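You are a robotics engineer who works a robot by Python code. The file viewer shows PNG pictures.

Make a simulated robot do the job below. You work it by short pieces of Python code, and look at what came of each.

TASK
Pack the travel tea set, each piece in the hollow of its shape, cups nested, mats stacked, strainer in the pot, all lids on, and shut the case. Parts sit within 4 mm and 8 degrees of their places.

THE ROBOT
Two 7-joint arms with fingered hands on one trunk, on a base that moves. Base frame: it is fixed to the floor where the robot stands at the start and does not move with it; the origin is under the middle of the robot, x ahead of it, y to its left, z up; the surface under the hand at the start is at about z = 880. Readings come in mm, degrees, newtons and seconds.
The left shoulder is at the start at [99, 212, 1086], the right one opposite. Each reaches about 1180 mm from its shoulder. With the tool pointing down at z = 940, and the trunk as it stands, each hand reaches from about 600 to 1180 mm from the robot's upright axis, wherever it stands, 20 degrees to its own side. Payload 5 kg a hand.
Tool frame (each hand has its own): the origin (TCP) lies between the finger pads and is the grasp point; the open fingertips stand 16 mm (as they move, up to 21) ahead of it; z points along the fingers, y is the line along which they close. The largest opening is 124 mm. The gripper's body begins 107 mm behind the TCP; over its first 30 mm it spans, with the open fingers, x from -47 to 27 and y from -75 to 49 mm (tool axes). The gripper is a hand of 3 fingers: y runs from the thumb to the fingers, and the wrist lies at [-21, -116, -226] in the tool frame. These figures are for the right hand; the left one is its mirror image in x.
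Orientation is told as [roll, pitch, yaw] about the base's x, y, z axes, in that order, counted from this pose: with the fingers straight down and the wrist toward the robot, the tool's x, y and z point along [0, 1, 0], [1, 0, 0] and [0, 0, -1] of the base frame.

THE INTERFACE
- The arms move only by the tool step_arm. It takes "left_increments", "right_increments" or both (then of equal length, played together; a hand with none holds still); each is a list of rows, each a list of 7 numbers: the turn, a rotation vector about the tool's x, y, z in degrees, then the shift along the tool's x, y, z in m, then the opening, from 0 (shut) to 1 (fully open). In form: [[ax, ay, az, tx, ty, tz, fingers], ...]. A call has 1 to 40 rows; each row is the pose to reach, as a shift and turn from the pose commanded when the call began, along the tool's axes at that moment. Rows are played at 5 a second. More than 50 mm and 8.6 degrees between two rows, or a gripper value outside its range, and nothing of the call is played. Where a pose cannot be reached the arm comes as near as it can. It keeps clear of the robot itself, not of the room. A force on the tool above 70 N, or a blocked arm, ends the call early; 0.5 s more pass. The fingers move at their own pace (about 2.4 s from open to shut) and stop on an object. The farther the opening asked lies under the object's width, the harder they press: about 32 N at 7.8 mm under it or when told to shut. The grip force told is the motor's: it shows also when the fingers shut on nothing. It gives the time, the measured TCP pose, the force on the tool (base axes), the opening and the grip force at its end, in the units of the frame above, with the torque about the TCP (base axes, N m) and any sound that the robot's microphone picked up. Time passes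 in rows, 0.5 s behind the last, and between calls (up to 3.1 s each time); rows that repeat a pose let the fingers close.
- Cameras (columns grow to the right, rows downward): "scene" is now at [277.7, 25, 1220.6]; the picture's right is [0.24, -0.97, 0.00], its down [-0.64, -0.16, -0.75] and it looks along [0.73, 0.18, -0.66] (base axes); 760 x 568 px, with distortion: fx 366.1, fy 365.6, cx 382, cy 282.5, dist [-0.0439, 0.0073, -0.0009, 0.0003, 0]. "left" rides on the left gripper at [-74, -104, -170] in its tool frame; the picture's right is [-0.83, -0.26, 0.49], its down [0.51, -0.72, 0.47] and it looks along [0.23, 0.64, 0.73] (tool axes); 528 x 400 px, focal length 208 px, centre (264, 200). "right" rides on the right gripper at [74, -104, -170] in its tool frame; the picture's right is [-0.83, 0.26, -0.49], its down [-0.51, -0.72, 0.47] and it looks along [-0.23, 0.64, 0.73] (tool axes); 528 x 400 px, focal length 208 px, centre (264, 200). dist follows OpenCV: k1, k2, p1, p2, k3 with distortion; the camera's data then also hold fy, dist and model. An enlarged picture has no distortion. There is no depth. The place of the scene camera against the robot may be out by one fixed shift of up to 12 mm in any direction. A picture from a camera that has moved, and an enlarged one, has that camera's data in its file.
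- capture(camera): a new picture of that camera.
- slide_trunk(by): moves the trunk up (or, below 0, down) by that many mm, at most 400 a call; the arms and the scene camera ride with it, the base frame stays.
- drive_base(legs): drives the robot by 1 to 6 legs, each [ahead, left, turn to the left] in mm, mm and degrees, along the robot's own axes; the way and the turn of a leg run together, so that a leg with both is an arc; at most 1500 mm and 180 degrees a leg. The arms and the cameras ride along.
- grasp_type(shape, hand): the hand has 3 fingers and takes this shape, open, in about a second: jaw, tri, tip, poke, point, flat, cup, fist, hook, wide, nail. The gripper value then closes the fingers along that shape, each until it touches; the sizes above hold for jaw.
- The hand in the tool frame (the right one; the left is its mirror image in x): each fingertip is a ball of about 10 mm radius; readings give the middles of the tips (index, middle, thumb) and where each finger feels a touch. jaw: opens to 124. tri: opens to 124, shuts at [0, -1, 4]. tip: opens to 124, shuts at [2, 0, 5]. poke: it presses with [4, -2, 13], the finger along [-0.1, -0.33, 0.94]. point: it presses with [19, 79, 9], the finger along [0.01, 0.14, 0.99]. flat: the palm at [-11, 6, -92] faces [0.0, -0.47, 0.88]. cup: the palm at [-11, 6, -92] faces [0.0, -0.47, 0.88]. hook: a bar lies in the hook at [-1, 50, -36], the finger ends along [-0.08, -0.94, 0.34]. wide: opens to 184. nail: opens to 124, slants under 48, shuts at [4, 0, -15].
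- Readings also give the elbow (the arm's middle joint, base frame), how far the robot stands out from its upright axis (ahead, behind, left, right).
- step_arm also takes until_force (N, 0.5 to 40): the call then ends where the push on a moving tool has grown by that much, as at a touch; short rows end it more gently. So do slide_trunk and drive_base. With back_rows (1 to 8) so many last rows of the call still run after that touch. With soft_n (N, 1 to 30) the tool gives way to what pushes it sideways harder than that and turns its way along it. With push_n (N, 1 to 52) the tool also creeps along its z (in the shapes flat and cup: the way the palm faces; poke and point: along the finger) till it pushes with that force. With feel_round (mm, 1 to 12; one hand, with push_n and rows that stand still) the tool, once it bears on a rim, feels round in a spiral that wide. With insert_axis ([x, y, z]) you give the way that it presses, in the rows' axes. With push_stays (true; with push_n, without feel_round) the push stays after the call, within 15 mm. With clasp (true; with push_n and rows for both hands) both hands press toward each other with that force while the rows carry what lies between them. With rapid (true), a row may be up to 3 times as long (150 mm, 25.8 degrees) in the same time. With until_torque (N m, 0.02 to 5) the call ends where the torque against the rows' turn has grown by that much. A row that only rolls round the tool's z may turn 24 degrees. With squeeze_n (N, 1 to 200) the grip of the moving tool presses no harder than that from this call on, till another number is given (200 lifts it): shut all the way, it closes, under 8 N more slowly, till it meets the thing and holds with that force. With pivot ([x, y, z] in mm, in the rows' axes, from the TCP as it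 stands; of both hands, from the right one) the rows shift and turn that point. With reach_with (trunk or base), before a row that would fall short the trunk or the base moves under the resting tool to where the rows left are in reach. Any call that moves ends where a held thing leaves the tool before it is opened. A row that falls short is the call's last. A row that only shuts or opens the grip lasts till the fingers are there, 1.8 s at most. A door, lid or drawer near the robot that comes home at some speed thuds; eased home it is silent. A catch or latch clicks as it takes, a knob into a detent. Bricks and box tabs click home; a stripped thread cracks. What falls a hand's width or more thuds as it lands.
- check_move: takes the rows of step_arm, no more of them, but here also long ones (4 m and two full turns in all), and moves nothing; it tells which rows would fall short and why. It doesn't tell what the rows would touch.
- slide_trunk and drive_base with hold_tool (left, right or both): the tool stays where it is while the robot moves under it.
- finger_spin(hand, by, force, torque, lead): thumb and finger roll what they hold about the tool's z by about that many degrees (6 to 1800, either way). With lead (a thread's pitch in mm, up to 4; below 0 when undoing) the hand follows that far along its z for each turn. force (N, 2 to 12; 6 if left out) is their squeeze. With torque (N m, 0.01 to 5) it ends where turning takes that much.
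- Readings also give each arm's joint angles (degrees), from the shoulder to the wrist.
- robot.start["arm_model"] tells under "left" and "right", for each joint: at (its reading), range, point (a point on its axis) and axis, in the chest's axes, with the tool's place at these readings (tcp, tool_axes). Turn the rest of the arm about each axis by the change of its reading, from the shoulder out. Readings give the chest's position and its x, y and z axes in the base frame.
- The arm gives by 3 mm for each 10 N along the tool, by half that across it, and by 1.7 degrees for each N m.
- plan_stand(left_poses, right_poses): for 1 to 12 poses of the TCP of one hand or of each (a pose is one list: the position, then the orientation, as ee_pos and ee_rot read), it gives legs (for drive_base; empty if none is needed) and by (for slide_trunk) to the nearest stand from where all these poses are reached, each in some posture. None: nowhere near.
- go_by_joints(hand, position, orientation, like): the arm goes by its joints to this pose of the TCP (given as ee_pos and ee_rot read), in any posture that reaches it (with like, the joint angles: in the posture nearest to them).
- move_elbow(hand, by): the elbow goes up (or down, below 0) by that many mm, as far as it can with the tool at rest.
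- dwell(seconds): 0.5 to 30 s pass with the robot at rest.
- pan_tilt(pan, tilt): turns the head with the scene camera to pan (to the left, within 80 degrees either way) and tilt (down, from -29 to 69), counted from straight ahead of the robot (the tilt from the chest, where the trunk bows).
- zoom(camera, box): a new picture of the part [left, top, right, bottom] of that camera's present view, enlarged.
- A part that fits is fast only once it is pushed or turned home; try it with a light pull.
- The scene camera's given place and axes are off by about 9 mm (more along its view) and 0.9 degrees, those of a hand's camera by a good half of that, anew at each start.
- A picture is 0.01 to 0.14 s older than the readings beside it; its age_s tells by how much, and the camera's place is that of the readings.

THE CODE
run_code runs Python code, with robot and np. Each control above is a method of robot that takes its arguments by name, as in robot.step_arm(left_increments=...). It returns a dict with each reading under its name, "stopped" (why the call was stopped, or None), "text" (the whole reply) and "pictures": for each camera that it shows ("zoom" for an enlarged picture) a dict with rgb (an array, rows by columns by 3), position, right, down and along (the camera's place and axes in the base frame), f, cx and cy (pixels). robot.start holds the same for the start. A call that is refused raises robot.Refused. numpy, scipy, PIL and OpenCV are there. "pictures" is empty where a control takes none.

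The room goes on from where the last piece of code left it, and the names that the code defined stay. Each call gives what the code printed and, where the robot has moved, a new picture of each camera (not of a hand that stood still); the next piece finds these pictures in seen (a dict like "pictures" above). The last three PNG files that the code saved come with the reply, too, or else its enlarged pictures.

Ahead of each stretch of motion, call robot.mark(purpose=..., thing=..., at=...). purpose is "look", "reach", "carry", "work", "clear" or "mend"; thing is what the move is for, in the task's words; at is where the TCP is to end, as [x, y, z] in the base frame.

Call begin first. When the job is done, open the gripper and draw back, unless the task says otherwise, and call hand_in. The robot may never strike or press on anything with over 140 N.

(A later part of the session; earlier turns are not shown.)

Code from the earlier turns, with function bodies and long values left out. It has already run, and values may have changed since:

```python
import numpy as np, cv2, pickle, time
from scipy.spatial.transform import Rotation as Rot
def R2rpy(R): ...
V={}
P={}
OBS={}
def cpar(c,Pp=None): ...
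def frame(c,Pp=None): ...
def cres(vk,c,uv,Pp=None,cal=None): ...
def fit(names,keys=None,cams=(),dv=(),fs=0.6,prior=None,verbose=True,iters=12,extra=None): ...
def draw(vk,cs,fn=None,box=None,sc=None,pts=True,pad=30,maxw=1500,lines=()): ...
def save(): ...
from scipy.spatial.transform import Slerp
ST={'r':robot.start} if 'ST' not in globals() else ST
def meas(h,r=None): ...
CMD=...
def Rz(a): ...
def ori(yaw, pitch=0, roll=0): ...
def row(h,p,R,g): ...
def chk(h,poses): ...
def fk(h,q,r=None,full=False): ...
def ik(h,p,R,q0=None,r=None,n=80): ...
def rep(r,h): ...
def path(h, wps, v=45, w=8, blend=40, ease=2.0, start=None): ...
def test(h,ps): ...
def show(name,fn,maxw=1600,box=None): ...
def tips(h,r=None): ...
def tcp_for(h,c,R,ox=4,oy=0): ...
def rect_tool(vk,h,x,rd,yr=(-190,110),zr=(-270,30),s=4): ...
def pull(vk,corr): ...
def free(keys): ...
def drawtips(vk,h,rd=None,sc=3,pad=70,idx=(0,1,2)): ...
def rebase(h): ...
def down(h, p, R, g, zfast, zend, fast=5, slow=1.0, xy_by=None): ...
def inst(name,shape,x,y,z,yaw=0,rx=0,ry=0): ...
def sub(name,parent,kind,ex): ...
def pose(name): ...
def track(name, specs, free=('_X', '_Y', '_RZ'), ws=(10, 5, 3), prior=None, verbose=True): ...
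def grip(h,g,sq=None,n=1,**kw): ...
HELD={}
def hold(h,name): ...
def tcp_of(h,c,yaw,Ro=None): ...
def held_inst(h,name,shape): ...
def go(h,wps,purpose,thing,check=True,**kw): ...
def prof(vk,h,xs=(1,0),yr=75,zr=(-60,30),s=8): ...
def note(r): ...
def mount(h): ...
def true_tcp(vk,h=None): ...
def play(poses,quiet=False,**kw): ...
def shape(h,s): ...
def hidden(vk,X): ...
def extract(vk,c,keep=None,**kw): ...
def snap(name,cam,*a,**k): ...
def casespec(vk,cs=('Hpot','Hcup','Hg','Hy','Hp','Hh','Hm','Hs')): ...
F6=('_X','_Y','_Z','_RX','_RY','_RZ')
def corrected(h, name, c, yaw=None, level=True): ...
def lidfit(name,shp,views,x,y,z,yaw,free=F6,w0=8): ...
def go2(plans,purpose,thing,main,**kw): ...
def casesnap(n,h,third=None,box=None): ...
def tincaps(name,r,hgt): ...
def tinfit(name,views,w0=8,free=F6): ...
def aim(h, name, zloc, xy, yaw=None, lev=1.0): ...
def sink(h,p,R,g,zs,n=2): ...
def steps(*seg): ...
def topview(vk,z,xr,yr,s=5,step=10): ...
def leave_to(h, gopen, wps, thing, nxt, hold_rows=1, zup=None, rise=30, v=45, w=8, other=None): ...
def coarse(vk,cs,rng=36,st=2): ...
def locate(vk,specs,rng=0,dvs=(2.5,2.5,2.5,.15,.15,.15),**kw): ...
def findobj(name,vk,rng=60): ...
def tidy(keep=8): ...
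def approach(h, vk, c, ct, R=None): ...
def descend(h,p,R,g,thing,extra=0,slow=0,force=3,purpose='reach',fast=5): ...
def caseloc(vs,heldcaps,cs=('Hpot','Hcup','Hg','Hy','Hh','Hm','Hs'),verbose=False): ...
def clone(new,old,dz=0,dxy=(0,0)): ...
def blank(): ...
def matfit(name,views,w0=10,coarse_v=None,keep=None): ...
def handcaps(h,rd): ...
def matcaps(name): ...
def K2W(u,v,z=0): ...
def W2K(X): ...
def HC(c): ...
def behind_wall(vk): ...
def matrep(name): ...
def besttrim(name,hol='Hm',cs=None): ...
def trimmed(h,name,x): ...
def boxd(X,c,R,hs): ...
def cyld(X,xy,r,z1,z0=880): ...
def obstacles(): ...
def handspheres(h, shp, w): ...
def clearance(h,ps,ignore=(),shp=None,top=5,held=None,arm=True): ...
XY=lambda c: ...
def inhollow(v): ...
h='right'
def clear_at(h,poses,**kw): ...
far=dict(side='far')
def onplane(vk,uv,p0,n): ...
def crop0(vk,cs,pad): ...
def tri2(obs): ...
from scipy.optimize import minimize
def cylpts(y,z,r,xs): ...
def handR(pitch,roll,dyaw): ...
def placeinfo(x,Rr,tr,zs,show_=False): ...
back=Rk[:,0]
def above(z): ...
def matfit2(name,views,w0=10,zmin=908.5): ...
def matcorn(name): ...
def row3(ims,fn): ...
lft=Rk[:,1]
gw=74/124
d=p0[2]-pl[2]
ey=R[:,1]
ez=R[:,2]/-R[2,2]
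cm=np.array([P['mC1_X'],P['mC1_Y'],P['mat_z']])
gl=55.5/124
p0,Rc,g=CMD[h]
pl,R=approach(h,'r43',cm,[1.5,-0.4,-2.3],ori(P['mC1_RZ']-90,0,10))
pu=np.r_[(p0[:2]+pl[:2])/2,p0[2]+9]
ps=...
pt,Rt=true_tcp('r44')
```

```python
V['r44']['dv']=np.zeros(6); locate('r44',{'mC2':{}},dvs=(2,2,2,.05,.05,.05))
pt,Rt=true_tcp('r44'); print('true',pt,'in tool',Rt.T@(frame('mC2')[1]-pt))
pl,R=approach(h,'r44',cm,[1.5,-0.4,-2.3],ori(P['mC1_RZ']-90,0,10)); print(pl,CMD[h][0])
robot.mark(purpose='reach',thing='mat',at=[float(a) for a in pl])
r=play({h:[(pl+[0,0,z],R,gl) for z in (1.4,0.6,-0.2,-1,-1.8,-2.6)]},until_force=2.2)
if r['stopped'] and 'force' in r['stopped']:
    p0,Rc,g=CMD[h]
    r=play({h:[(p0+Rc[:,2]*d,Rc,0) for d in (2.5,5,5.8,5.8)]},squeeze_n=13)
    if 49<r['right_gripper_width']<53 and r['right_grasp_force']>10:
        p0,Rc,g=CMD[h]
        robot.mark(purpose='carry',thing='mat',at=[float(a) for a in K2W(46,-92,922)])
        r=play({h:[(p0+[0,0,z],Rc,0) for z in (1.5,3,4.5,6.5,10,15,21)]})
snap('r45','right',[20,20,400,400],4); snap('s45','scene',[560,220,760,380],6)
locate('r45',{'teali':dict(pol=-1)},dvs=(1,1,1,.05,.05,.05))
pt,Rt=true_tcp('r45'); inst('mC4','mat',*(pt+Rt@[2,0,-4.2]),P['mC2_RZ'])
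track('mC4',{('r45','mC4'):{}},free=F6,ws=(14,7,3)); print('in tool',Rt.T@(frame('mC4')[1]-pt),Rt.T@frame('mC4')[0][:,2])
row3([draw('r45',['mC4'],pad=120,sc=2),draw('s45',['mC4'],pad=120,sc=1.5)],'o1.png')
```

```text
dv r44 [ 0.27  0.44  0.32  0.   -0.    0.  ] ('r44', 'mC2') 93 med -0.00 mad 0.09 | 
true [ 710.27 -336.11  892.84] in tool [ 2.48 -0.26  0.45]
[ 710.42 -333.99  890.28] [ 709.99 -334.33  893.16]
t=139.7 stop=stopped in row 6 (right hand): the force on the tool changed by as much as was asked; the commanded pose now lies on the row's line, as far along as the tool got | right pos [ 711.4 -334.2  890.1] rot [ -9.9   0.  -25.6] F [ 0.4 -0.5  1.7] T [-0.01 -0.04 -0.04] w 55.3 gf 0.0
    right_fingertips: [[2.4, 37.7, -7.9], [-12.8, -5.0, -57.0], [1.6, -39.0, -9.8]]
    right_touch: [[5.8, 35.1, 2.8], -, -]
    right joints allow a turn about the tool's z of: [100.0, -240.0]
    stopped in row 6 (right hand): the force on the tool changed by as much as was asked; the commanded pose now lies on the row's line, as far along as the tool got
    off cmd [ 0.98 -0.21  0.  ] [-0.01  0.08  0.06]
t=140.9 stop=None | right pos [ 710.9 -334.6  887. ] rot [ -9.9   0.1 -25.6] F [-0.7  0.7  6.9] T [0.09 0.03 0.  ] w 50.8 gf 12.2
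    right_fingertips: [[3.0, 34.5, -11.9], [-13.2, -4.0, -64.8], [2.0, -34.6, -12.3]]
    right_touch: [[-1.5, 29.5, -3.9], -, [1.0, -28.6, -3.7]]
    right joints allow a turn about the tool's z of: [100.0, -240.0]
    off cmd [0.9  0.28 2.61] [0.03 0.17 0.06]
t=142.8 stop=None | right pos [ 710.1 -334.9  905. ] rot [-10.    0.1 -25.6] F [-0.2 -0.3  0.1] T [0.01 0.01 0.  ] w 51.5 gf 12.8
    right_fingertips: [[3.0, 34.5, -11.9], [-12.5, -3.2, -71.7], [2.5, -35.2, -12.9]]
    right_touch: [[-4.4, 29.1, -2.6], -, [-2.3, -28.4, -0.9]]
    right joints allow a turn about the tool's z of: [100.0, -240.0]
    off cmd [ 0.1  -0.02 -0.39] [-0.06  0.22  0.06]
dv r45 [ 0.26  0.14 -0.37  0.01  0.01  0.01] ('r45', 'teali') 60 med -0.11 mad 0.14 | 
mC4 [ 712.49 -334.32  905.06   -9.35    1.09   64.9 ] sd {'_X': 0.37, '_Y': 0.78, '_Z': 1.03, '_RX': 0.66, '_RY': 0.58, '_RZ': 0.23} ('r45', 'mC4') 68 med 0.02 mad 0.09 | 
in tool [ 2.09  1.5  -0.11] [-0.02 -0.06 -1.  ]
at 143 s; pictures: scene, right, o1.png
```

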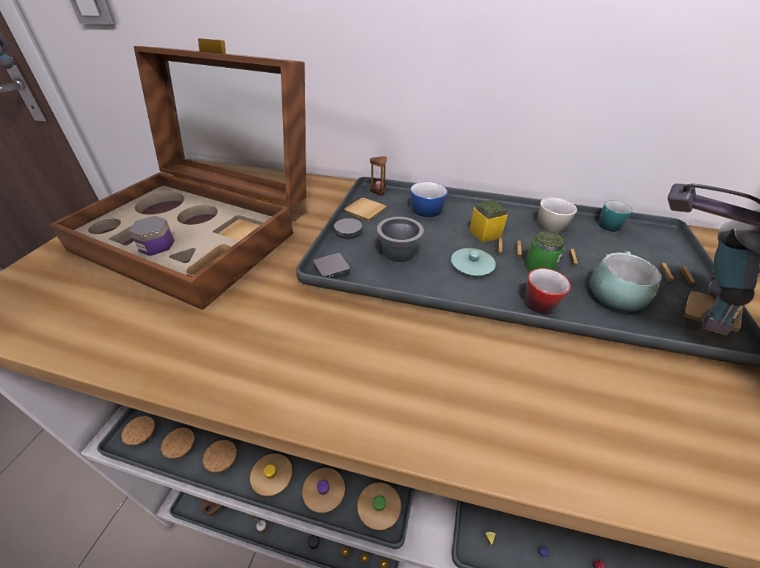

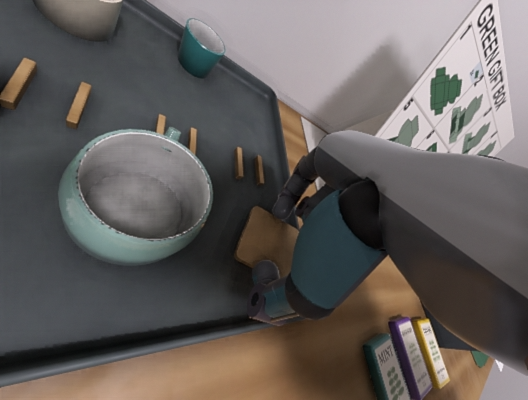

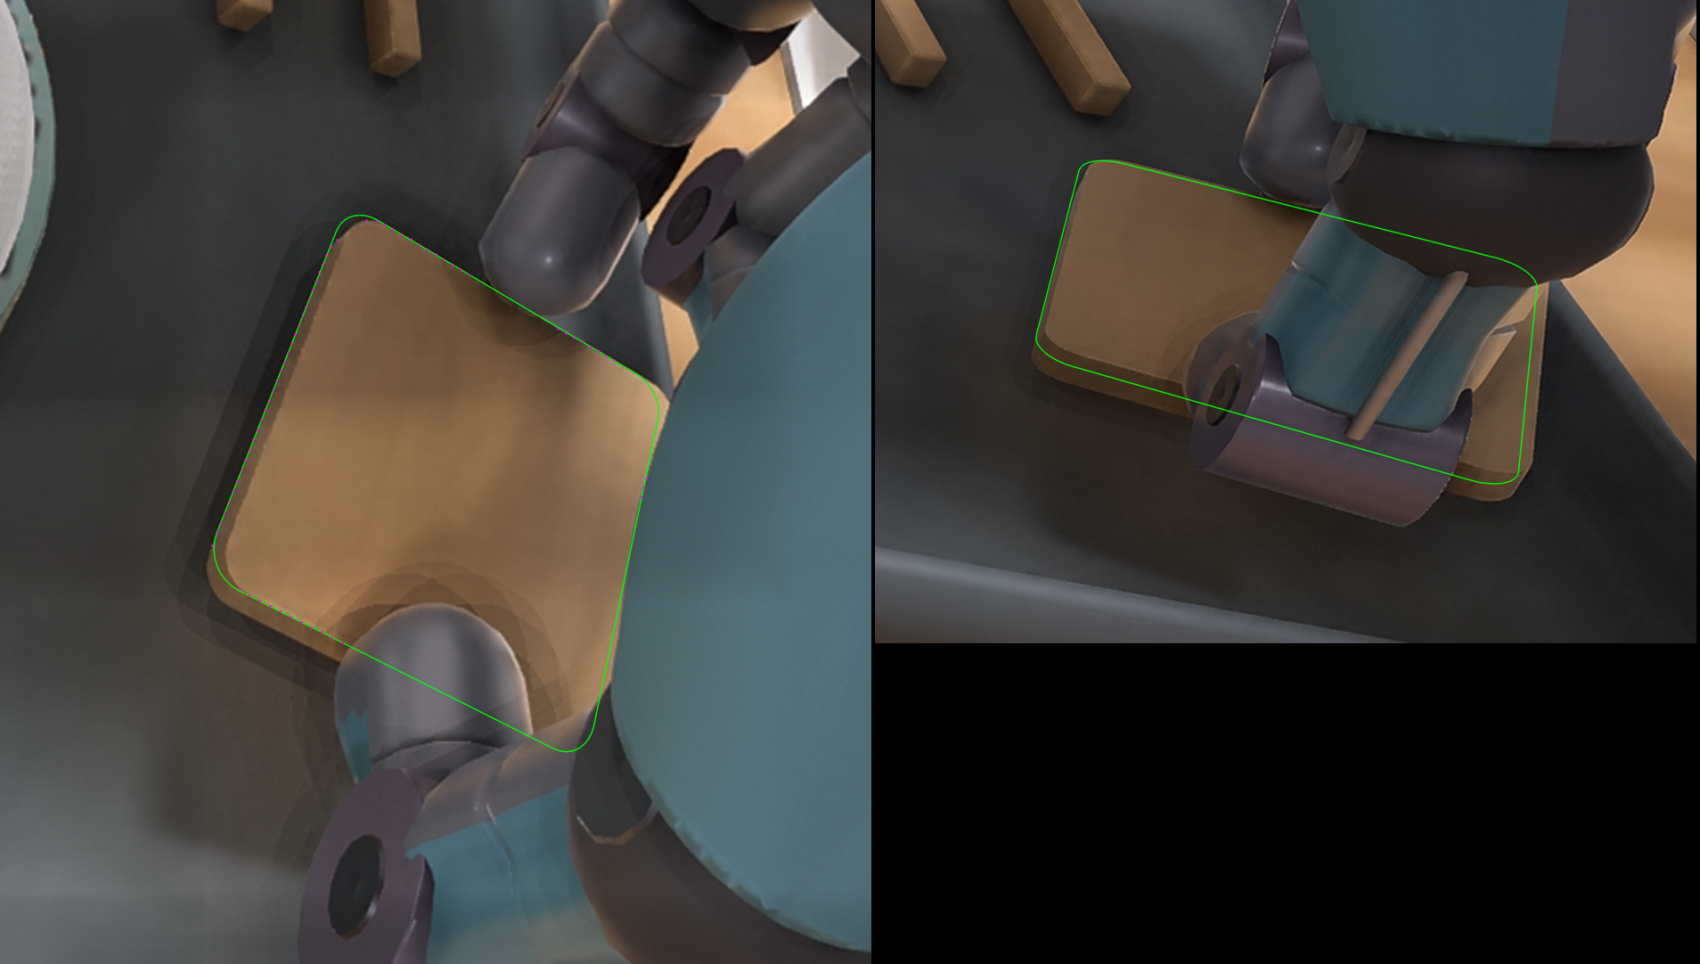

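```python
e=Rot.from_matrix(Rt@np.diag([1,-1,-1])).as_euler('zyx',degrees=True)
inst('mC4','mat',*(pt+Rt@[1.3,0,-3.8]),64.5,-9,-3)
matfit('mC4',['r45','s45'],w0=8)
Rr=Rt.T@frame('mC4')[0]; tr=Rt.T@(frame('mC4')[1]-pt); HELD[h]=(Rr,tr); print(tr,Rr[:,2])
def bestplace(Rr,tr,zs,roll,uf=16.3):
    def cost(x):
        x=np.r_[x[:4],roll,x[4]]; dw,df,s,M=placeinfo(x,Rr,tr,zs)
        return x[2]*0.3+30*max(0,0.7-dw)**2+30*max(0,0.7-df)**2+np.exp(-3*s).mean()*20+0.5*(M[:,0].min()-uf)**2+30*max(0,zs+0.2-M[:,2].min())**2
    x0=np.array([46+tr[0],-92,917,7,0.])
    res=minimize(cost,x0,method='Nelder-Mead',options=dict(maxiter=1500,xatol=.02,fatol=.002,initial_simplex=np.r_[[x0],x0+np.eye(5)]))
    x=np.r_[res.x[:4],roll,res.x[4]]; print(x.round(2),end=' '); placeinfo(x,Rr,tr,zs,True); return x
XS={ro:bestplace(Rr,tr,900.3,ro) for ro in (8,12,16,20)}
```

```text
mC4 [ 711.06 -333.43  908.95   -9.78    0.26   65.01] sd {'_X': 0.1, '_Y': 0.11, '_Z': 0.2, '_RX': 0.18, '_RY': 0.45, '_RZ': 0.19} ('r45', 'mC4') 48 med -0.53 mad 0.54 | ('s45', 'mC4') 69 med -0.32 mad 0.77 | ('r45', 'mC4b') 48 med -0.36 mad 0.51 | ('s45', 'mC4b') 19 med 0.13 mad 0.15 | 
[ 1.58 -0.19 -3.97] [-0.02 -0.07 -1.  ]
[ 47.71 -92.16 912.01   6.88   8.    -1.16] wall 0.7 foam 0.7 margin 0.58 umin 16.6 umax 75.3 v -121.2 -62.8 {'FL': [19.1, -64.6, 905.3], 'FR': [18.8, -119.7, 908.0], 'BL': [73.8, -64.6, 911.8], 'BR': [73.5, -119.7, 914.5]}
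[ 47.73 -92.17 912.7    7.16  12.    -1.6 ] wall 0.7 foam 0.7 margin 0.58 umin 16.6 umax 75.2 v -121.2 -62.8 {'FL': [19.6, -64.7, 903.9], 'FR': [19.1, -119.7, 906.9], 'BL': [73.8, -64.6, 914.1], 'BR': [73.3, -119.6, 917.1]}
[ 47.73 -92.14 913.41   7.48  16.    -2.35] wall 0.7 foam 0.7 margin 0.58 umin 16.6 umax 75.1 v -121.2 -62.7 {'FL': [20.4, -64.6, 902.5], 'FR': [19.5, -119.6, 905.9], 'BL': [73.7, -64.7, 916.4], 'BR': [72.8, -119.7, 919.8]}
[ 47.69 -92.19 914.56   8.6   20.    -3.36] wall 1.9 foam 0.7 margin 0.59 umin 16.6 umax 75.0 v -121.3 -62.7 {'FL': [21.4, -64.8, 901.2], 'FR': [19.8, -119.7, 905.7], 'BL': [73.7, -64.9, 918.7], 'BR': [72.0, -119.7, 923.3]}
at 143 s; pictures: none, as the robot has not moved
```

```python
matsph=[[*(tr+Rr@[a,b,-3]),4] for a in (-27,0,27) for b in (-27,0,27)]
Rp=handR(7.5,18,-1.2); ph=K2W(48.5,-92.1,927)
p0,Rc,g=CMD[h]
wps=[(np.r_[p0[:2]+[0,5],990],Rc,0,45),(np.array([690,205,1005]),ori(55,-3,13),0,80),(np.r_[ph[:2]+[-12,-12],985],Rp,0,35),(ph,Rp,0)]
ps=path(h,wps,v=44,w=8,ease=3)
d=clearance(h,ps,ignore=('table',),top=7,held=matsph)
def casemat(n,name,w0=14):
    global pt,Rt,Rr,tr
    casesnap(n,'right',[330,100,500,230]); vs=['r%d'%n,'s%d'%n,'l%d'%n]
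    held_inst('right',name,'mat'); caseloc(vs,matcaps(name)); matfit(name,vs,w0=w0); matcorn(name)
    pt,Rt=true_tcp(vs[0]); Rr=Rt.T@frame(name)[0]; tr=Rt.T@(frame(name)[1]-pt); HELD['right']=(Rr,tr); print('true K',W2K(pt),R2rpy(Rt),'in tool',tr,Rr[:,2])
    row3([draw(v,[name,'Hm'],sc=1.3,pad=80) for v in vs],'m%d.png'%n)
if test(h,ps) and d>1:
    robot.mark(purpose='carry',thing='mat',at=[float(a) for a in ph])
    r=play({h:ps})
    casemat(46,'mC5')
    XS={ro:bestplace(Rr,tr,900.3,ro) for ro in (16,18,20)}
```

```text
clear: foam 6 r22 (29, 27, -3) | wallR 14 r22 (8, -59, -24) | rimR 14 r1 (-25, 27, -2) | rimF 20 r1 (0, -59, -24) | wallB 21 r22 (-25, 27, -2) | caselid 29 r22 (-25, 27, -2) | pot 33 r3 (29, -27, 0)
22 rows: every row is in reach
t=147.6 stop=None | right pos [725.6 361.9 927. ] rot [-17.9   7.7  77.6] F [ 0.7 -0.1 -0.4] T [0.01 0.03 0.02] w 51.2 gf 13.4
    right_fingertips: [[3.0, 34.5, -11.9], [-12.5, -3.2, -71.7], [3.1, -34.6, -13.2]]
    right_touch: [[-4.4, 29.3, -3.3], -, [-2.4, -29.3, -1.7]]
    right joints allow a turn about the tool's z of: [110.0, -70.0]
    off cmd [ 1.71 -0.65  0.  ] [-0.17  0.14  0.02]
r46 [ 0.38  0.18 -0.87  0.04  0.04 -0.02] 687 mad 0.18
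s46 [-0.08 -0.16 -0.09 -0.    0.02 -0.02] 999 mad 0.17
l46 [-0.92 -0.49 -0.37  0.1  -0.03 -0.07] 658 mad 0.15
mC5 [722.95 363.28 930.17 -11.59 -18.27 166.87] sd {'_X': 0.05, '_Y': 0.05, '_Z': 0.08, '_RX': 0.15, '_RY': 0.2, '_RZ': 0.13} ('r46', 'mC5') 70 med -0.07 mad 0.09 | ('s46', 'mC5') 75 med -0.00 mad 0.07 | ('l46', 'mC5') 62 med 0.07 mad 0.14 | ('r46', 'mC5b') 46 med -0.05 mad 0.07 | ('s46', 'mC5b') 49 med 0.02 mad 0.07 | ('l46', 'mC5b') 43 med -0.07 mad 0.15 | 
margin -1.29 umin 19.6 umax 77.3 v -121.7 -62.2 {'FL': [24.2, -65.6, 911.8], 'FR': [23.0, -120.2, 918.7], 'BL': [75.9, -64.4, 930.8], 'BR': [74.7, -119.0, 937.7]}
true K [ 49.76 -91.72 926.94] [-17.93   7.72  77.58] in tool [ 1.22 -0.33 -3.78] [ 0.04 -0.01 -1.  ]
[ 47.13 -91.8  914.36   6.55  16.    -1.74] wall 0.7 foam 2.2 margin 0.51 umin 16.5 umax 75.1 v -121.3 -62.7 {'FL': [21.5, -65.0, 900.6], 'FR': [19.7, -119.8, 906.4], 'BL': [73.8, -64.9, 917.9], 'BR': [72.0, -119.7, 923.7]}
[ 46.93 -91.75 915.19   6.26  18.    -1.68] wall 0.7 foam 2.9 margin 0.56 umin 16.6 umax 74.7 v -121.3 -62.6 {'FL': [21.7, -65.0, 900.6], 'FR': [19.9, -119.8, 906.2], 'BL': [73.3, -64.7, 919.8], 'BR': [71.6, -119.5, 925.3]}
[ 46.89 -91.8  916.04   5.97  20.    -2.26] wall 0.7 foam 3.7 margin 0.55 umin 16.6 umax 74.6 v -121.3 -62.7 {'FL': [22.3, -64.8, 900.7], 'FR': [20.0, -119.7, 906.0], 'BL': [73.3, -65.0, 921.6], 'BR': [71.0, -119.8, 926.9]}
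at 148 s; pictures: scene, right, m46.png
```

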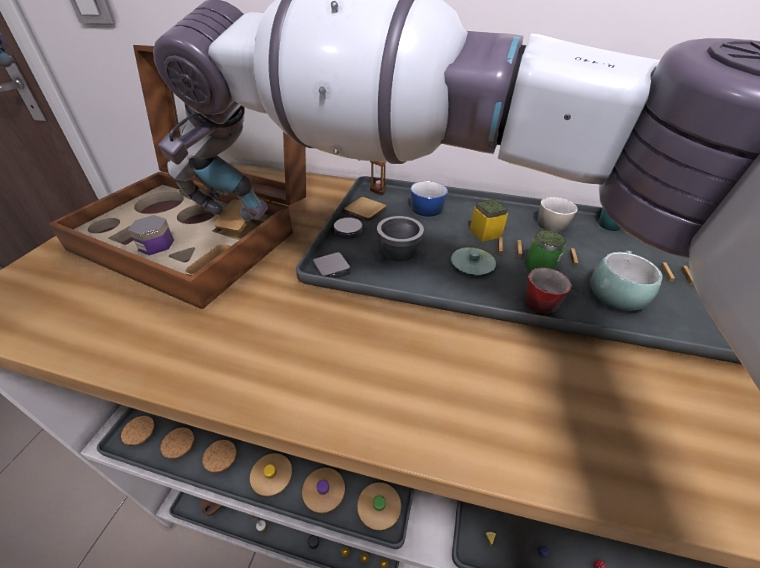

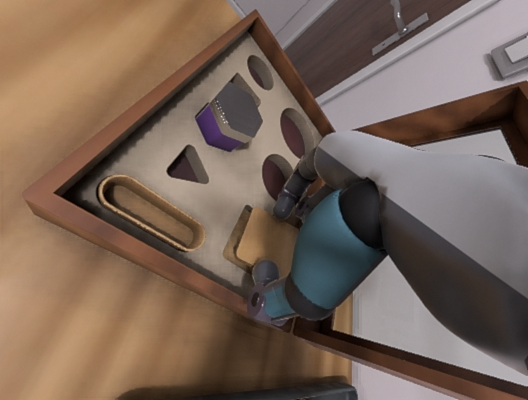

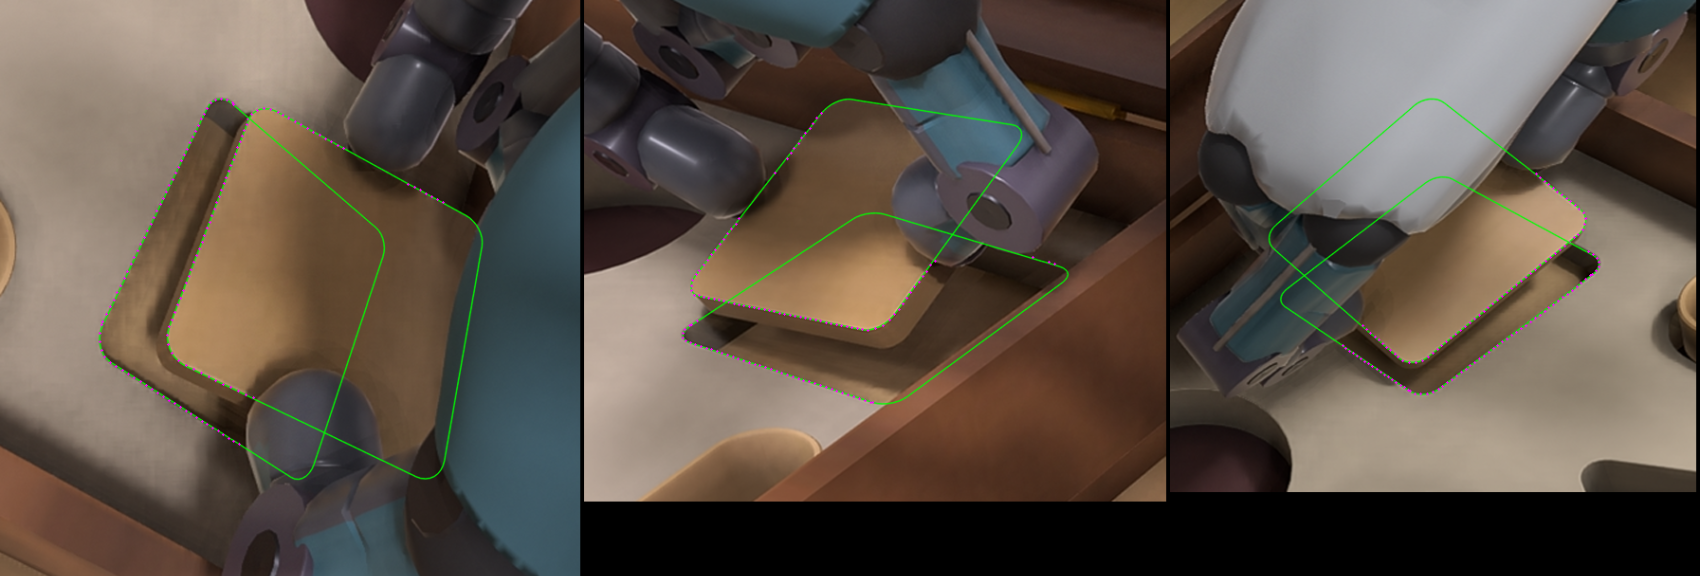

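```python
x=bestplace(Rr,tr,900.3,11.5)
x[0]-=1.0; x[5]+=0.3; placeinfo(x,Rr,tr,900.3,True)
pf,Rf=approach(h,'r46',K2W(*x[:3]),[0,0,0],handR(*x[3:]))
p0,Rc,g=CMD[h]; print(pf-p0); sl=Slerp([0,1],Rot.from_matrix([Rc,Rf])); D=p0[2]-pf[2]
ps=[(np.r_[p0[:2]+(pf[:2]+back[:2]*b-p0[:2])*f,pf[2]+dz],sl(f).as_matrix(),0) for f,b,dz in ((0.3,1.3,D-1),(0.7,1.3,D-3),(1,1.3,D-5.5),(1,1.3,5.5),(1,1.2,3.5),(1,1.0,1.8),(1,0.7,0.6))]
r=play({h:ps},until_force=2.5)
def casemat2(n,name):
    global pt,Rt
    casesnap(n,'right',[330,100,500,230]); vs=['r%d'%n,'s%d'%n,'l%d'%n]
    held_inst('right',name,'mat'); caseloc(vs,matcaps(name)); matfit2(name,vs); matcorn(name)
    pt,Rt=true_tcp(vs[0]); print('true K',W2K(pt),R2rpy(Rt),'in tool',Rt.T@(frame(name)[1]-pt),Rt.T@frame(name)[0][:,2])
    row3([draw(v,[name,'Hm'],sc=1.3,pad=80) for v in vs],'m%d.png'%n)
casemat2(47,'mC6')
```

```text
[ 47.19 -91.79 912.61   7.12  11.5   -0.98] wall 0.7 foam 0.7 margin 0.51 umin 16.5 umax 75.4 v -121.4 -62.6 {'FL': [20.4, -65.2, 900.7], 'FR': [19.3, -119.9, 907.1], 'BL': [73.9, -64.8, 913.8], 'BR': [72.8, -119.5, 920.2]}
wall 0.7 foam 0.7 margin -0.37 umin 15.6 umax 74.2 v -121.5 -62.5 {'FL': [19.3, -65.3, 900.7], 'FR': [18.5, -120.1, 907.1], 'BL': [72.8, -64.6, 913.8], 'BR': [72.0, -119.3, 920.2]}
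[ -3.52   0.63 -14.33]
t=149.3 stop=None | right pos [721.6 363.2 914.1] rot [-11.4   7.   78.1] F [1.2 1.1 2. ] T [-0.11  0.03  0.04] w 51.2 gf 13.0
    right_fingertips: [[3.0, 34.5, -11.9], [-12.5, -3.2, -71.7], [1.9, -33.9, -12.5]]
    right_touch: [[-4.0, 29.0, -3.2], -, [-2.4, -32.8, -2.3]]
    right joints allow a turn about the tool's z of: [110.0, -70.0]
    off cmd [0.53 0.15 0.83] [-0.05  0.19  0.04]
r47 [-0.63 -0.51 -0.47 -0.02  0.12  0.09] 573 mad 0.12
s47 [-0.12  0.01  0.12  0.01  0.    0.  ] 941 mad 0.17
l47 [-0.95 -0.92 -0.32  0.05 -0.   -0.04] 572 mad 0.12
mC6 [720.27 363.28 916.6   -9.43 -12.29 168.2 ] sd {'_X': 0.07, '_Y': 0.07, '_Z': 0.09, '_RX': 0.19, '_RY': 0.22, '_RZ': 0.19} ('r47', 'mC6') 58 med 0.05 mad 0.11 | ('s47', 'mC6') 68 med -0.03 mad 0.16 | ('l47', 'mC6') 46 med -0.04 mad 0.07 | 
margin -0.17 umin 16.4 umax 74.6 v -122.2 -62.7 {'FL': [19.6, -66.0, 901.1], 'FR': [19.3, -120.7, 907.6], 'BL': [73.1, -64.8, 914.3], 'BR': [72.8, -119.5, 920.8]}
true K [ 46.5  -92.33 913.04] [-11.39   6.91  78.08] in tool [ 0.96 -0.21 -3.83] [ 0.04 -0.   -1.  ]
at 149 s; pictures: scene, right, m47.png
```

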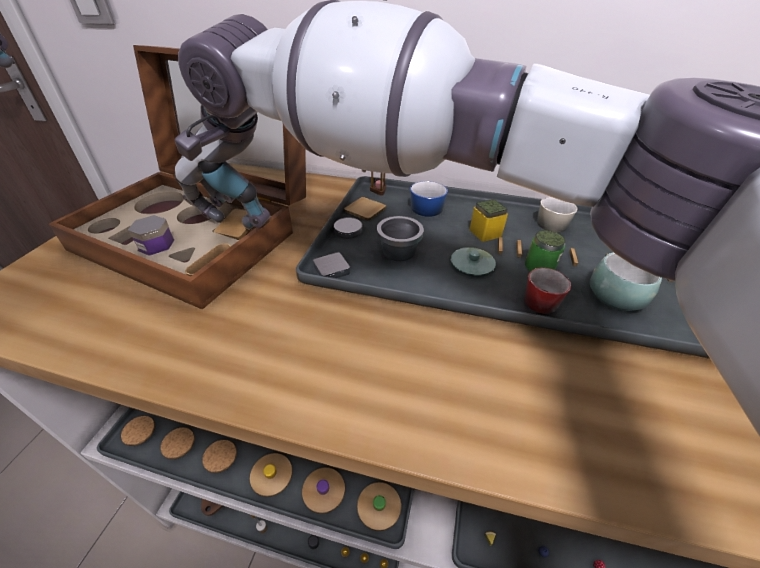

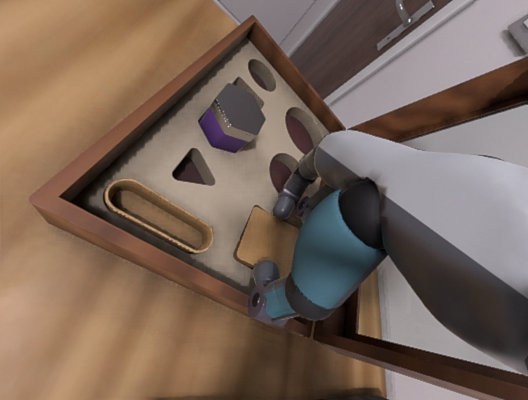

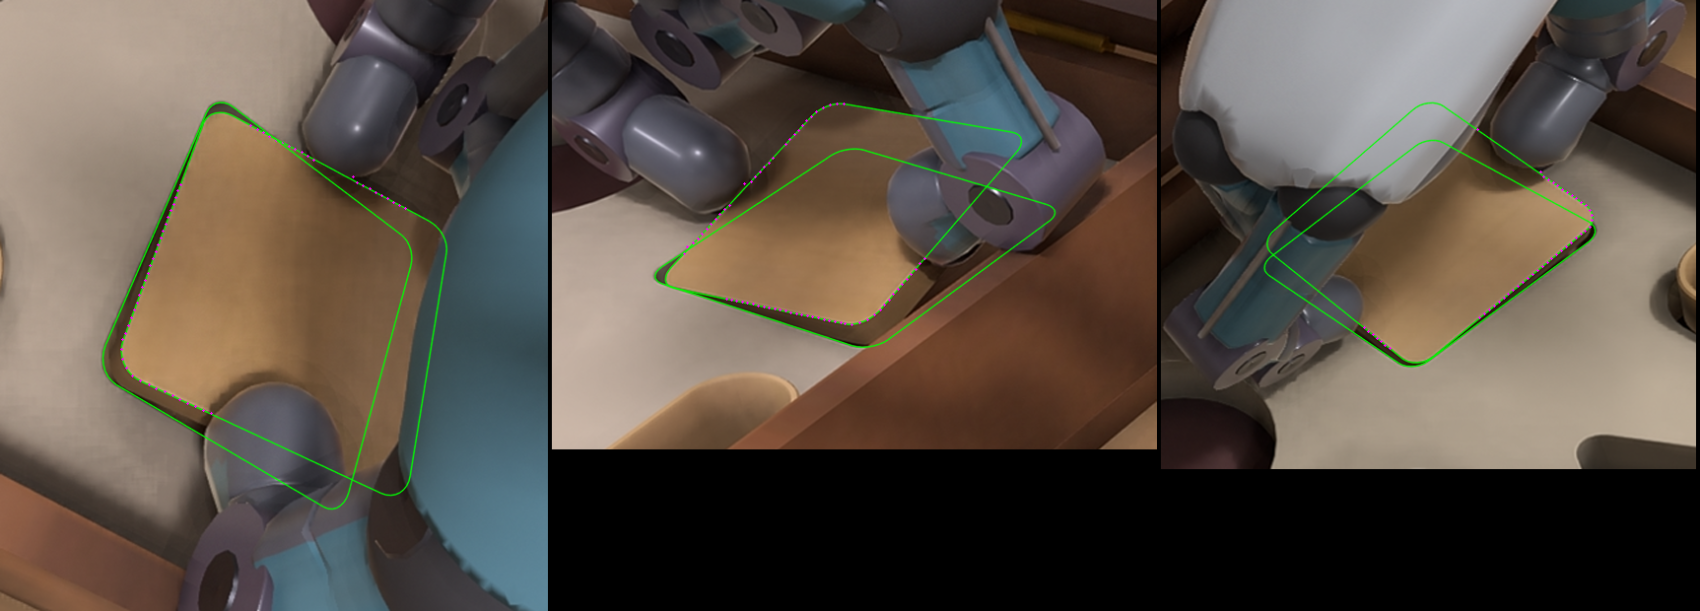

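```python
p0,Rc,g=CMD[h]
pa=p0-back*0.7+lft*0.8+[0,0,0.3]
ps=[(pa,Rc,0),(pa,Rc,0),(pa+[0,0,3.5],Rc,55.5/124),(pa+[0,0,7],Rc,55.5/124)]
r=play({h:ps})
casesnap(48,'right',[330,100,500,230])
caseloc(['r48','s48','l48'],[])
inst('mC8','mat',*HC('Hm'),906.15,P['K_RZ'])
row3([draw(v,['mC8'],pts=False,sc=1.3,pad=80) for v in ('r48','s48','l48')],'m48.png')
```

```text
t=150.6 stop=None | right pos [721.1 366.  918.5] rot [-11.4   6.9  78.1] F [0.9 0.2 0.6] T [0.04 0.01 0.01] w 54.2 gf 0.1
    right_fingertips: [[2.1, 35.9, -9.5], [-13.7, -5.8, -64.6], [0.8, -37.8, -10.0]]
    right joints allow a turn about the tool's z of: [110.0, -70.0]
    off cmd [ 0.56  2.03 -2.07] [0.04 0.17 0.04]
r48 [-2.17  0.29 -0.5   0.07  0.03  0.01] 734 mad 0.14
s48 [-0.04 -0.04 -0.25  0.01  0.01 -0.01] 998 mad 0.17
l48 [-0.78 -0.79 -0.51  0.07 -0.03 -0.05] 657 mad 0.13
at 151 s; pictures: scene, right, m48.png
```

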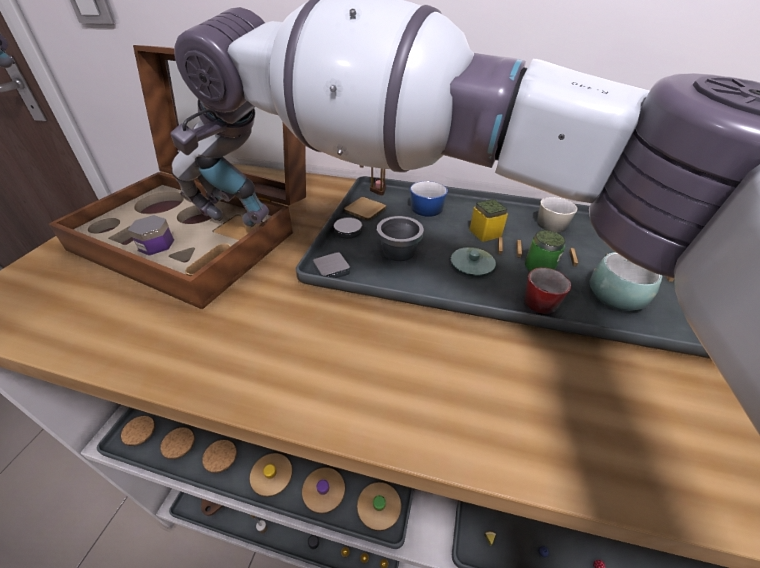

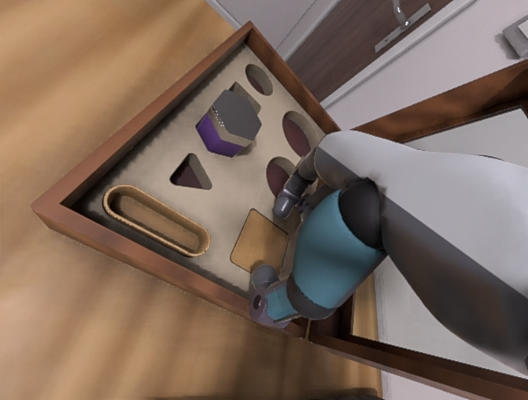

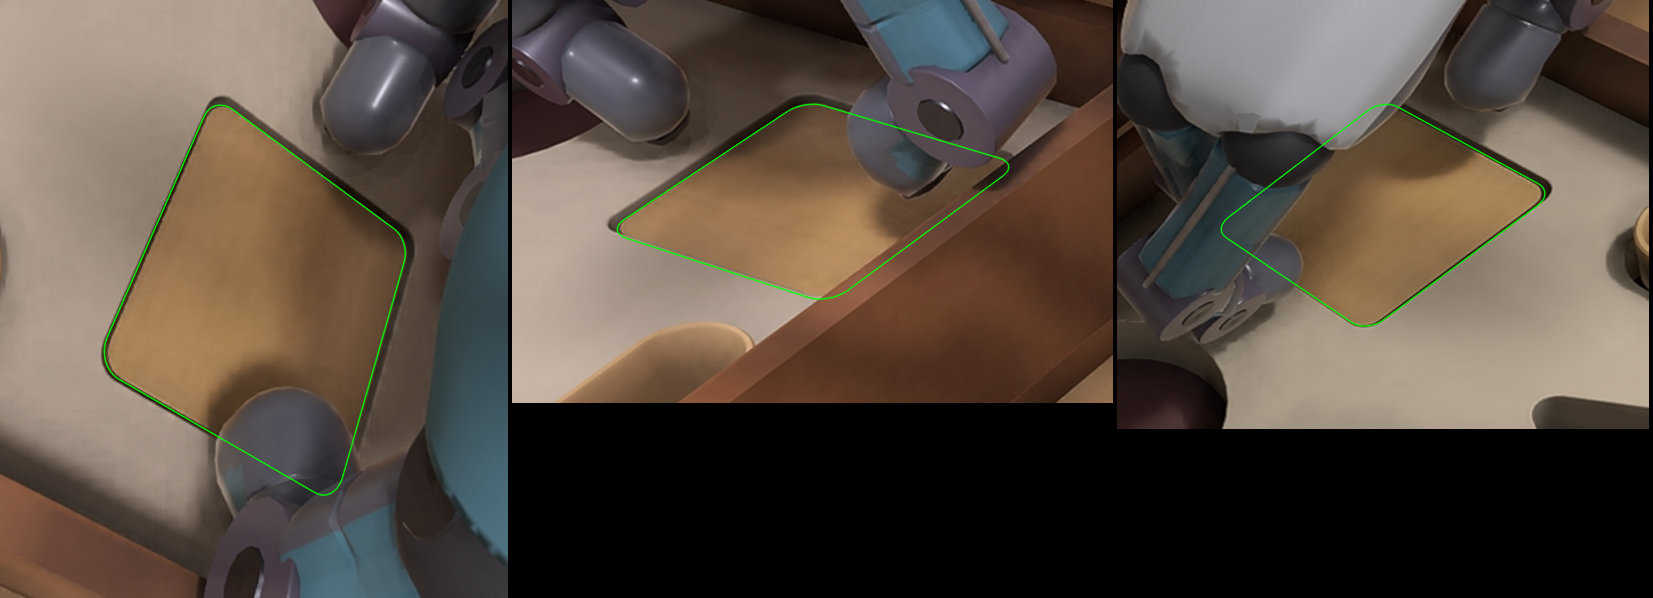

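```python
print({k:round(P[k],2) for k in P if k.startswith('hg')},cpar('Hh'))
yv=92.0; cg=np.array([P['hg_x'],P['hg_y'],P['hg_z']]); off=(12-P['hg_rc'])/2
Rg=ori(yv,0,15); wh=36-P['hg_rc']; gh=(wh+11)/124
pg=cg+Rg[:,1]*off-[0,0,4]-Rg@np.array([3,-0.3,-14.5]); print(pg,wh)
p0,Rc,g0=CMD[h]
wps=[(p0+[-10,-6,55],ori(80,-2,12),g0,30),(np.array([740,200,1000]),ori(85,0,14),gh,60),(np.r_[pg[:2]+[-25,-8],995],Rg,gh,35),(pg+[0,0,24],Rg,gh)]
ps=path(h,wps,v=45,w=8,ease=2.5)
d=clearance(h,ps,ignore=('table','foam'),top=7)
if test(h,ps) and d>3:
    robot.mark(purpose='reach',thing='hourglass',at=[float(a) for a in pg])
    r=play({h:ps})
    snap('r49','right',[20,60,380,400],4); snap('s49','scene',[300,110,480,250],6)
    show('r49','o1.png'); show('s49','o2.png')
```

```text
{'hg_x': 943.37, 'hg_y': 181.78, 'hg_a': 11.92, 'hg_yaw': 31.95, 'hg_rc': 5.03, 'hg_z': 953.76} [np.float64(-49.93770047681653), np.float64(-72.03863109424016), 907.6192321919938, 13.034868822797508, 60.06644741952593, 5.085253193789235]
[949.89 185.8  936.53] 30.971196182901206
clear: wallR 10 r1 (0, -38, -10) | hg 11 r12 (0, -26, -5) | caselid 14 r7 (-6, 63, -48) | wall 15 r12 (-21, -116, -226) | wallB 40 r1 (-6, 54, -17) | ptin 45 r1 (6, 64, -45) | blue 52 r12 (8, -56, -24)
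12 rows: every row is in reach
t=153.5 stop=None | right pos [951.6 185.  959.3] rot [-14.6   0.   91.8] F [ 0.  -0.8  0.5] T [-0.03  0.01  0.03] w 41.8 gf 0.2
    right_fingertips: [[4.9, 31.2, -14.8], [-12.7, -3.7, -56.5], [3.2, -32.1, -16.4]]
    right joints allow a turn about the tool's z of: [170.0, -20.0]
    off cmd [ 1.71 -0.8  -1.23] [-0.01  0.4  -0.2 ]
o1.png scale 1
o2.png scale 1
at 153 s; pictures: scene, right, o1.png, o2.png
```

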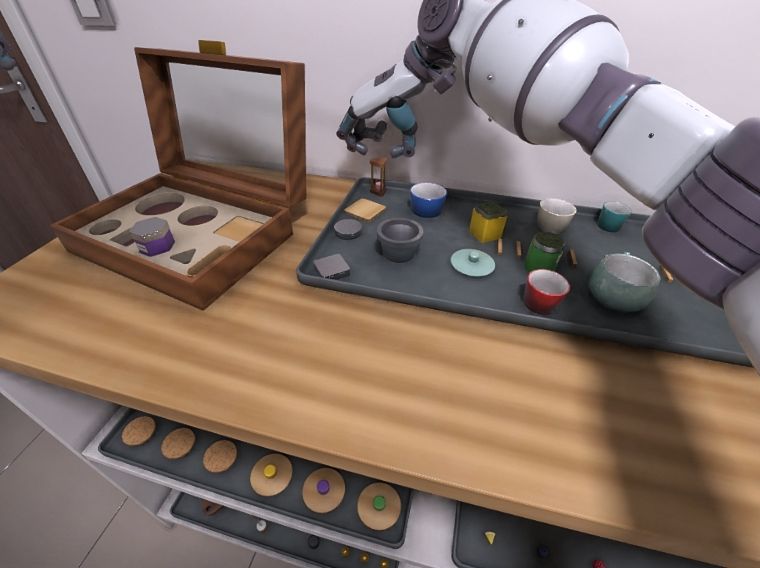

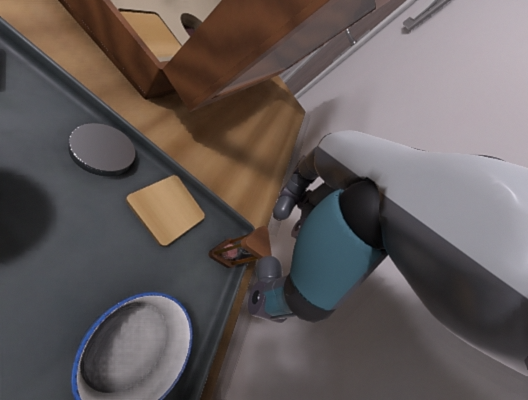

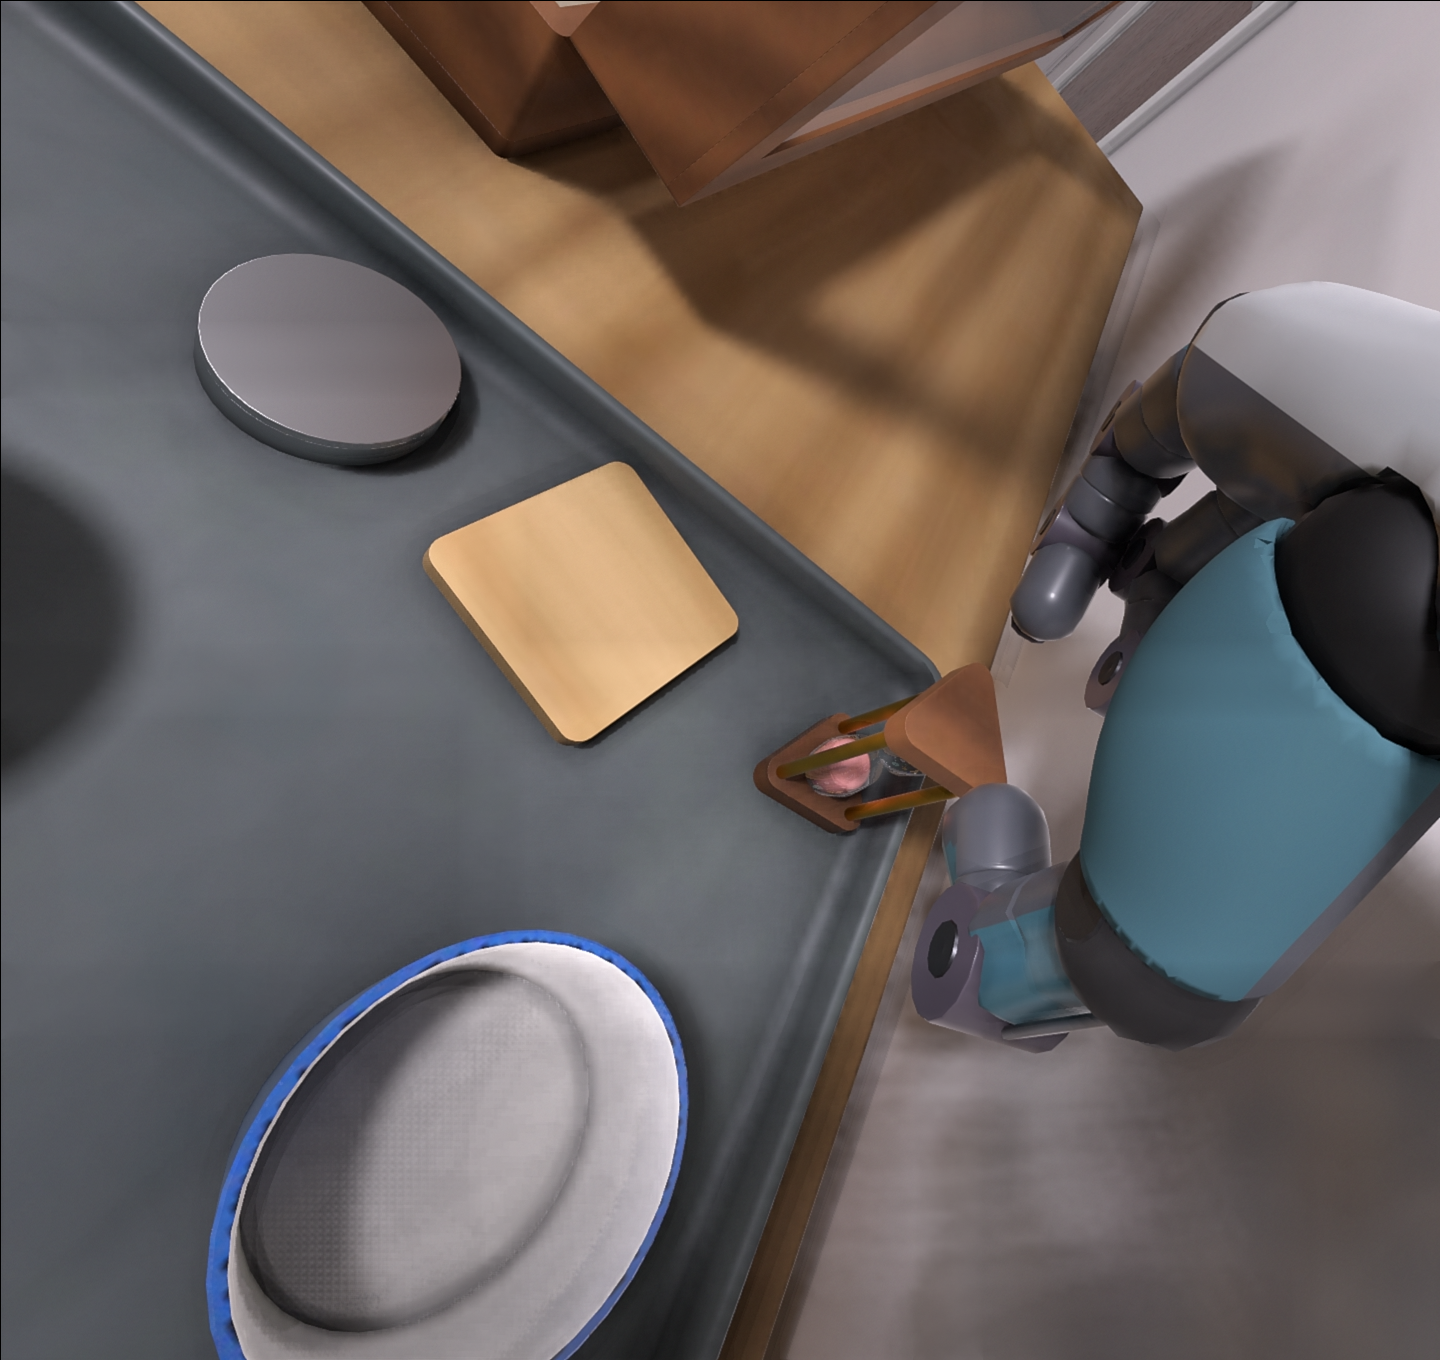

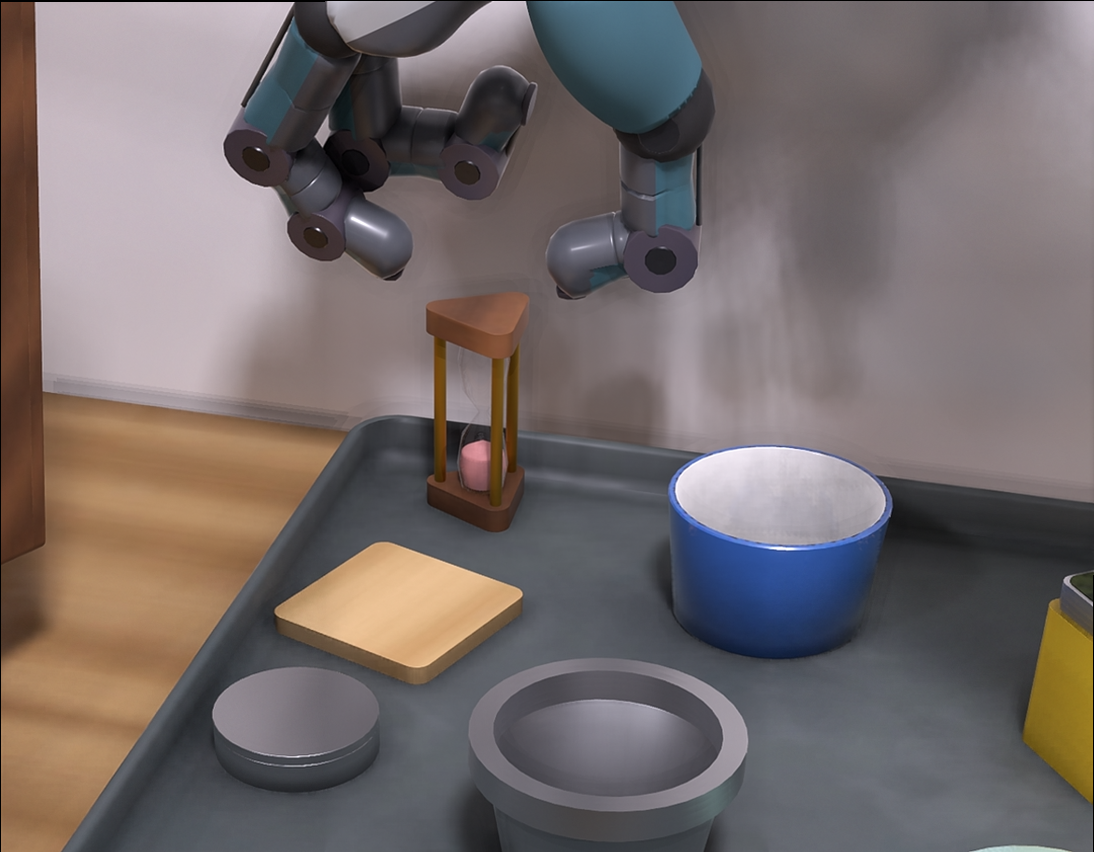

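```python
locate('r49',{'m1':{},'rlid':far,'bluei':dict(pol=-1)},rng=20)
locate('s49',{'m1':{},'rlid':far,'bluei':dict(pol=-1),'str':far},dvs=(1,1,1,.05,.05,.05))
P['hg_h']=67.8
def hginst(name,*a):
    inst(name,'hg',*a); sub(name+'u',name,'p3',[0,0,-8,'hg_a',0,'hg_rc']); sub(name+'c',name,'p3',[0,0,'8-hg_h','hg_a',0,'hg_rc']); sub(name+'b',name,'p3',[0,0,'-hg_h','hg_a',0,'hg_rc'])
def hgfit(name,views,w0=8,free=F6,bot=True):
    sp={}
    for v in views:
        sp[(v,name)]={}; sp[(v,name+'u')]=dict(side='near')
        if bot: sp[(v,name+'b')]=dict(side='near')
        sp[(v,name+'c')]=dict(side='near',thr=2)
    track(name,sp,free=free,ws=(w0,4,2.5),verbose=False); print(name,pose(name),[(k[0],k[1][len(name):],len(OBS[k]),round(float(np.median(np.abs(cres(k[0],k[1],OBS[k])))),2)) for k in sp if k in OBS])
hginst('hA',P['hg_x'],P['hg_y'],P['hg_z'],P['hg_yaw'])
hgfit('hA',['r49','s49'],w0=5)
pt,Rt=true_tcp('r49'); print('true',pt,R2rpy(Rt),'cmd',CMD[h][0],R2rpy(CMD[h][1]))
row3([draw(v,['hA','hAu','hAc','hAb'],sc=3,pad=40) for v in ('r49','s49')],'m49.png')
T=np.array(ST['r']['right_fingertips'])
for nm,uv in (('index front',(412,243)),('index ball',(387,246)),('index nail',(402,273)),('thumb front',(546,258)),('thumb ball',(574,257)),('thumb nail',(558,292))):
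    X=onplane('s49',np.array(uv),pt+Rt[:,0]*4,Rt[:,0]); print(nm,(Rt.T@(X-pt)).round(1))
```

```text
dv r49 [ 2.23 -1.29 -0.23 -0.05 -0.1   0.02] ('r49', 'm1') 148 med 0.09 mad 0.21 | ('r49', 'rlid') 50 med -0.09 mad 0.12 | ('r49', 'bluei') 101 med -0.09 mad 0.15 | 
dv s49 [-0.04 -0.05 -0.24 -0.01  0.    0.01] ('s49', 'm1') 148 med -0.03 mad 0.11 | ('s49', 'rlid') 46 med -0.08 mad 0.09 | ('s49', 'bluei') 133 med -0.26 mad 0.26 | ('s49', 'str') 71 med -0.03 mad 0.06 | 
hA [943.25 181.8  954.05  -0.14   0.07  31.88] [('r49', '', 46, 0.44), ('r49', 'u', 37, 0.29), ('r49', 'b', 41, 0.34), ('r49', 'c', 41, 0.42), ('s49', '', 69, 0.26), ('s49', 'u', 32, 0.44), ('s49', 'b', 42, 0.06), ('s49', 'c', 42, 0.5)]
true [950.99 184.07 959.31] [-14.54   0.11  91.72] cmd [949.89 185.8  960.53] [-15.   0.  92.]
index front [  4.   21.4 -15.7]
index ball [  4.   29.6 -13.7]
index nail [ 4.  25.5 -4.2]
thumb front [  4.  -21.5 -15. ]
thumb ball [  4.  -30.3 -16.3]
thumb nail [  4. -25.  -3.]
at 153 s; pictures: m49.png
```

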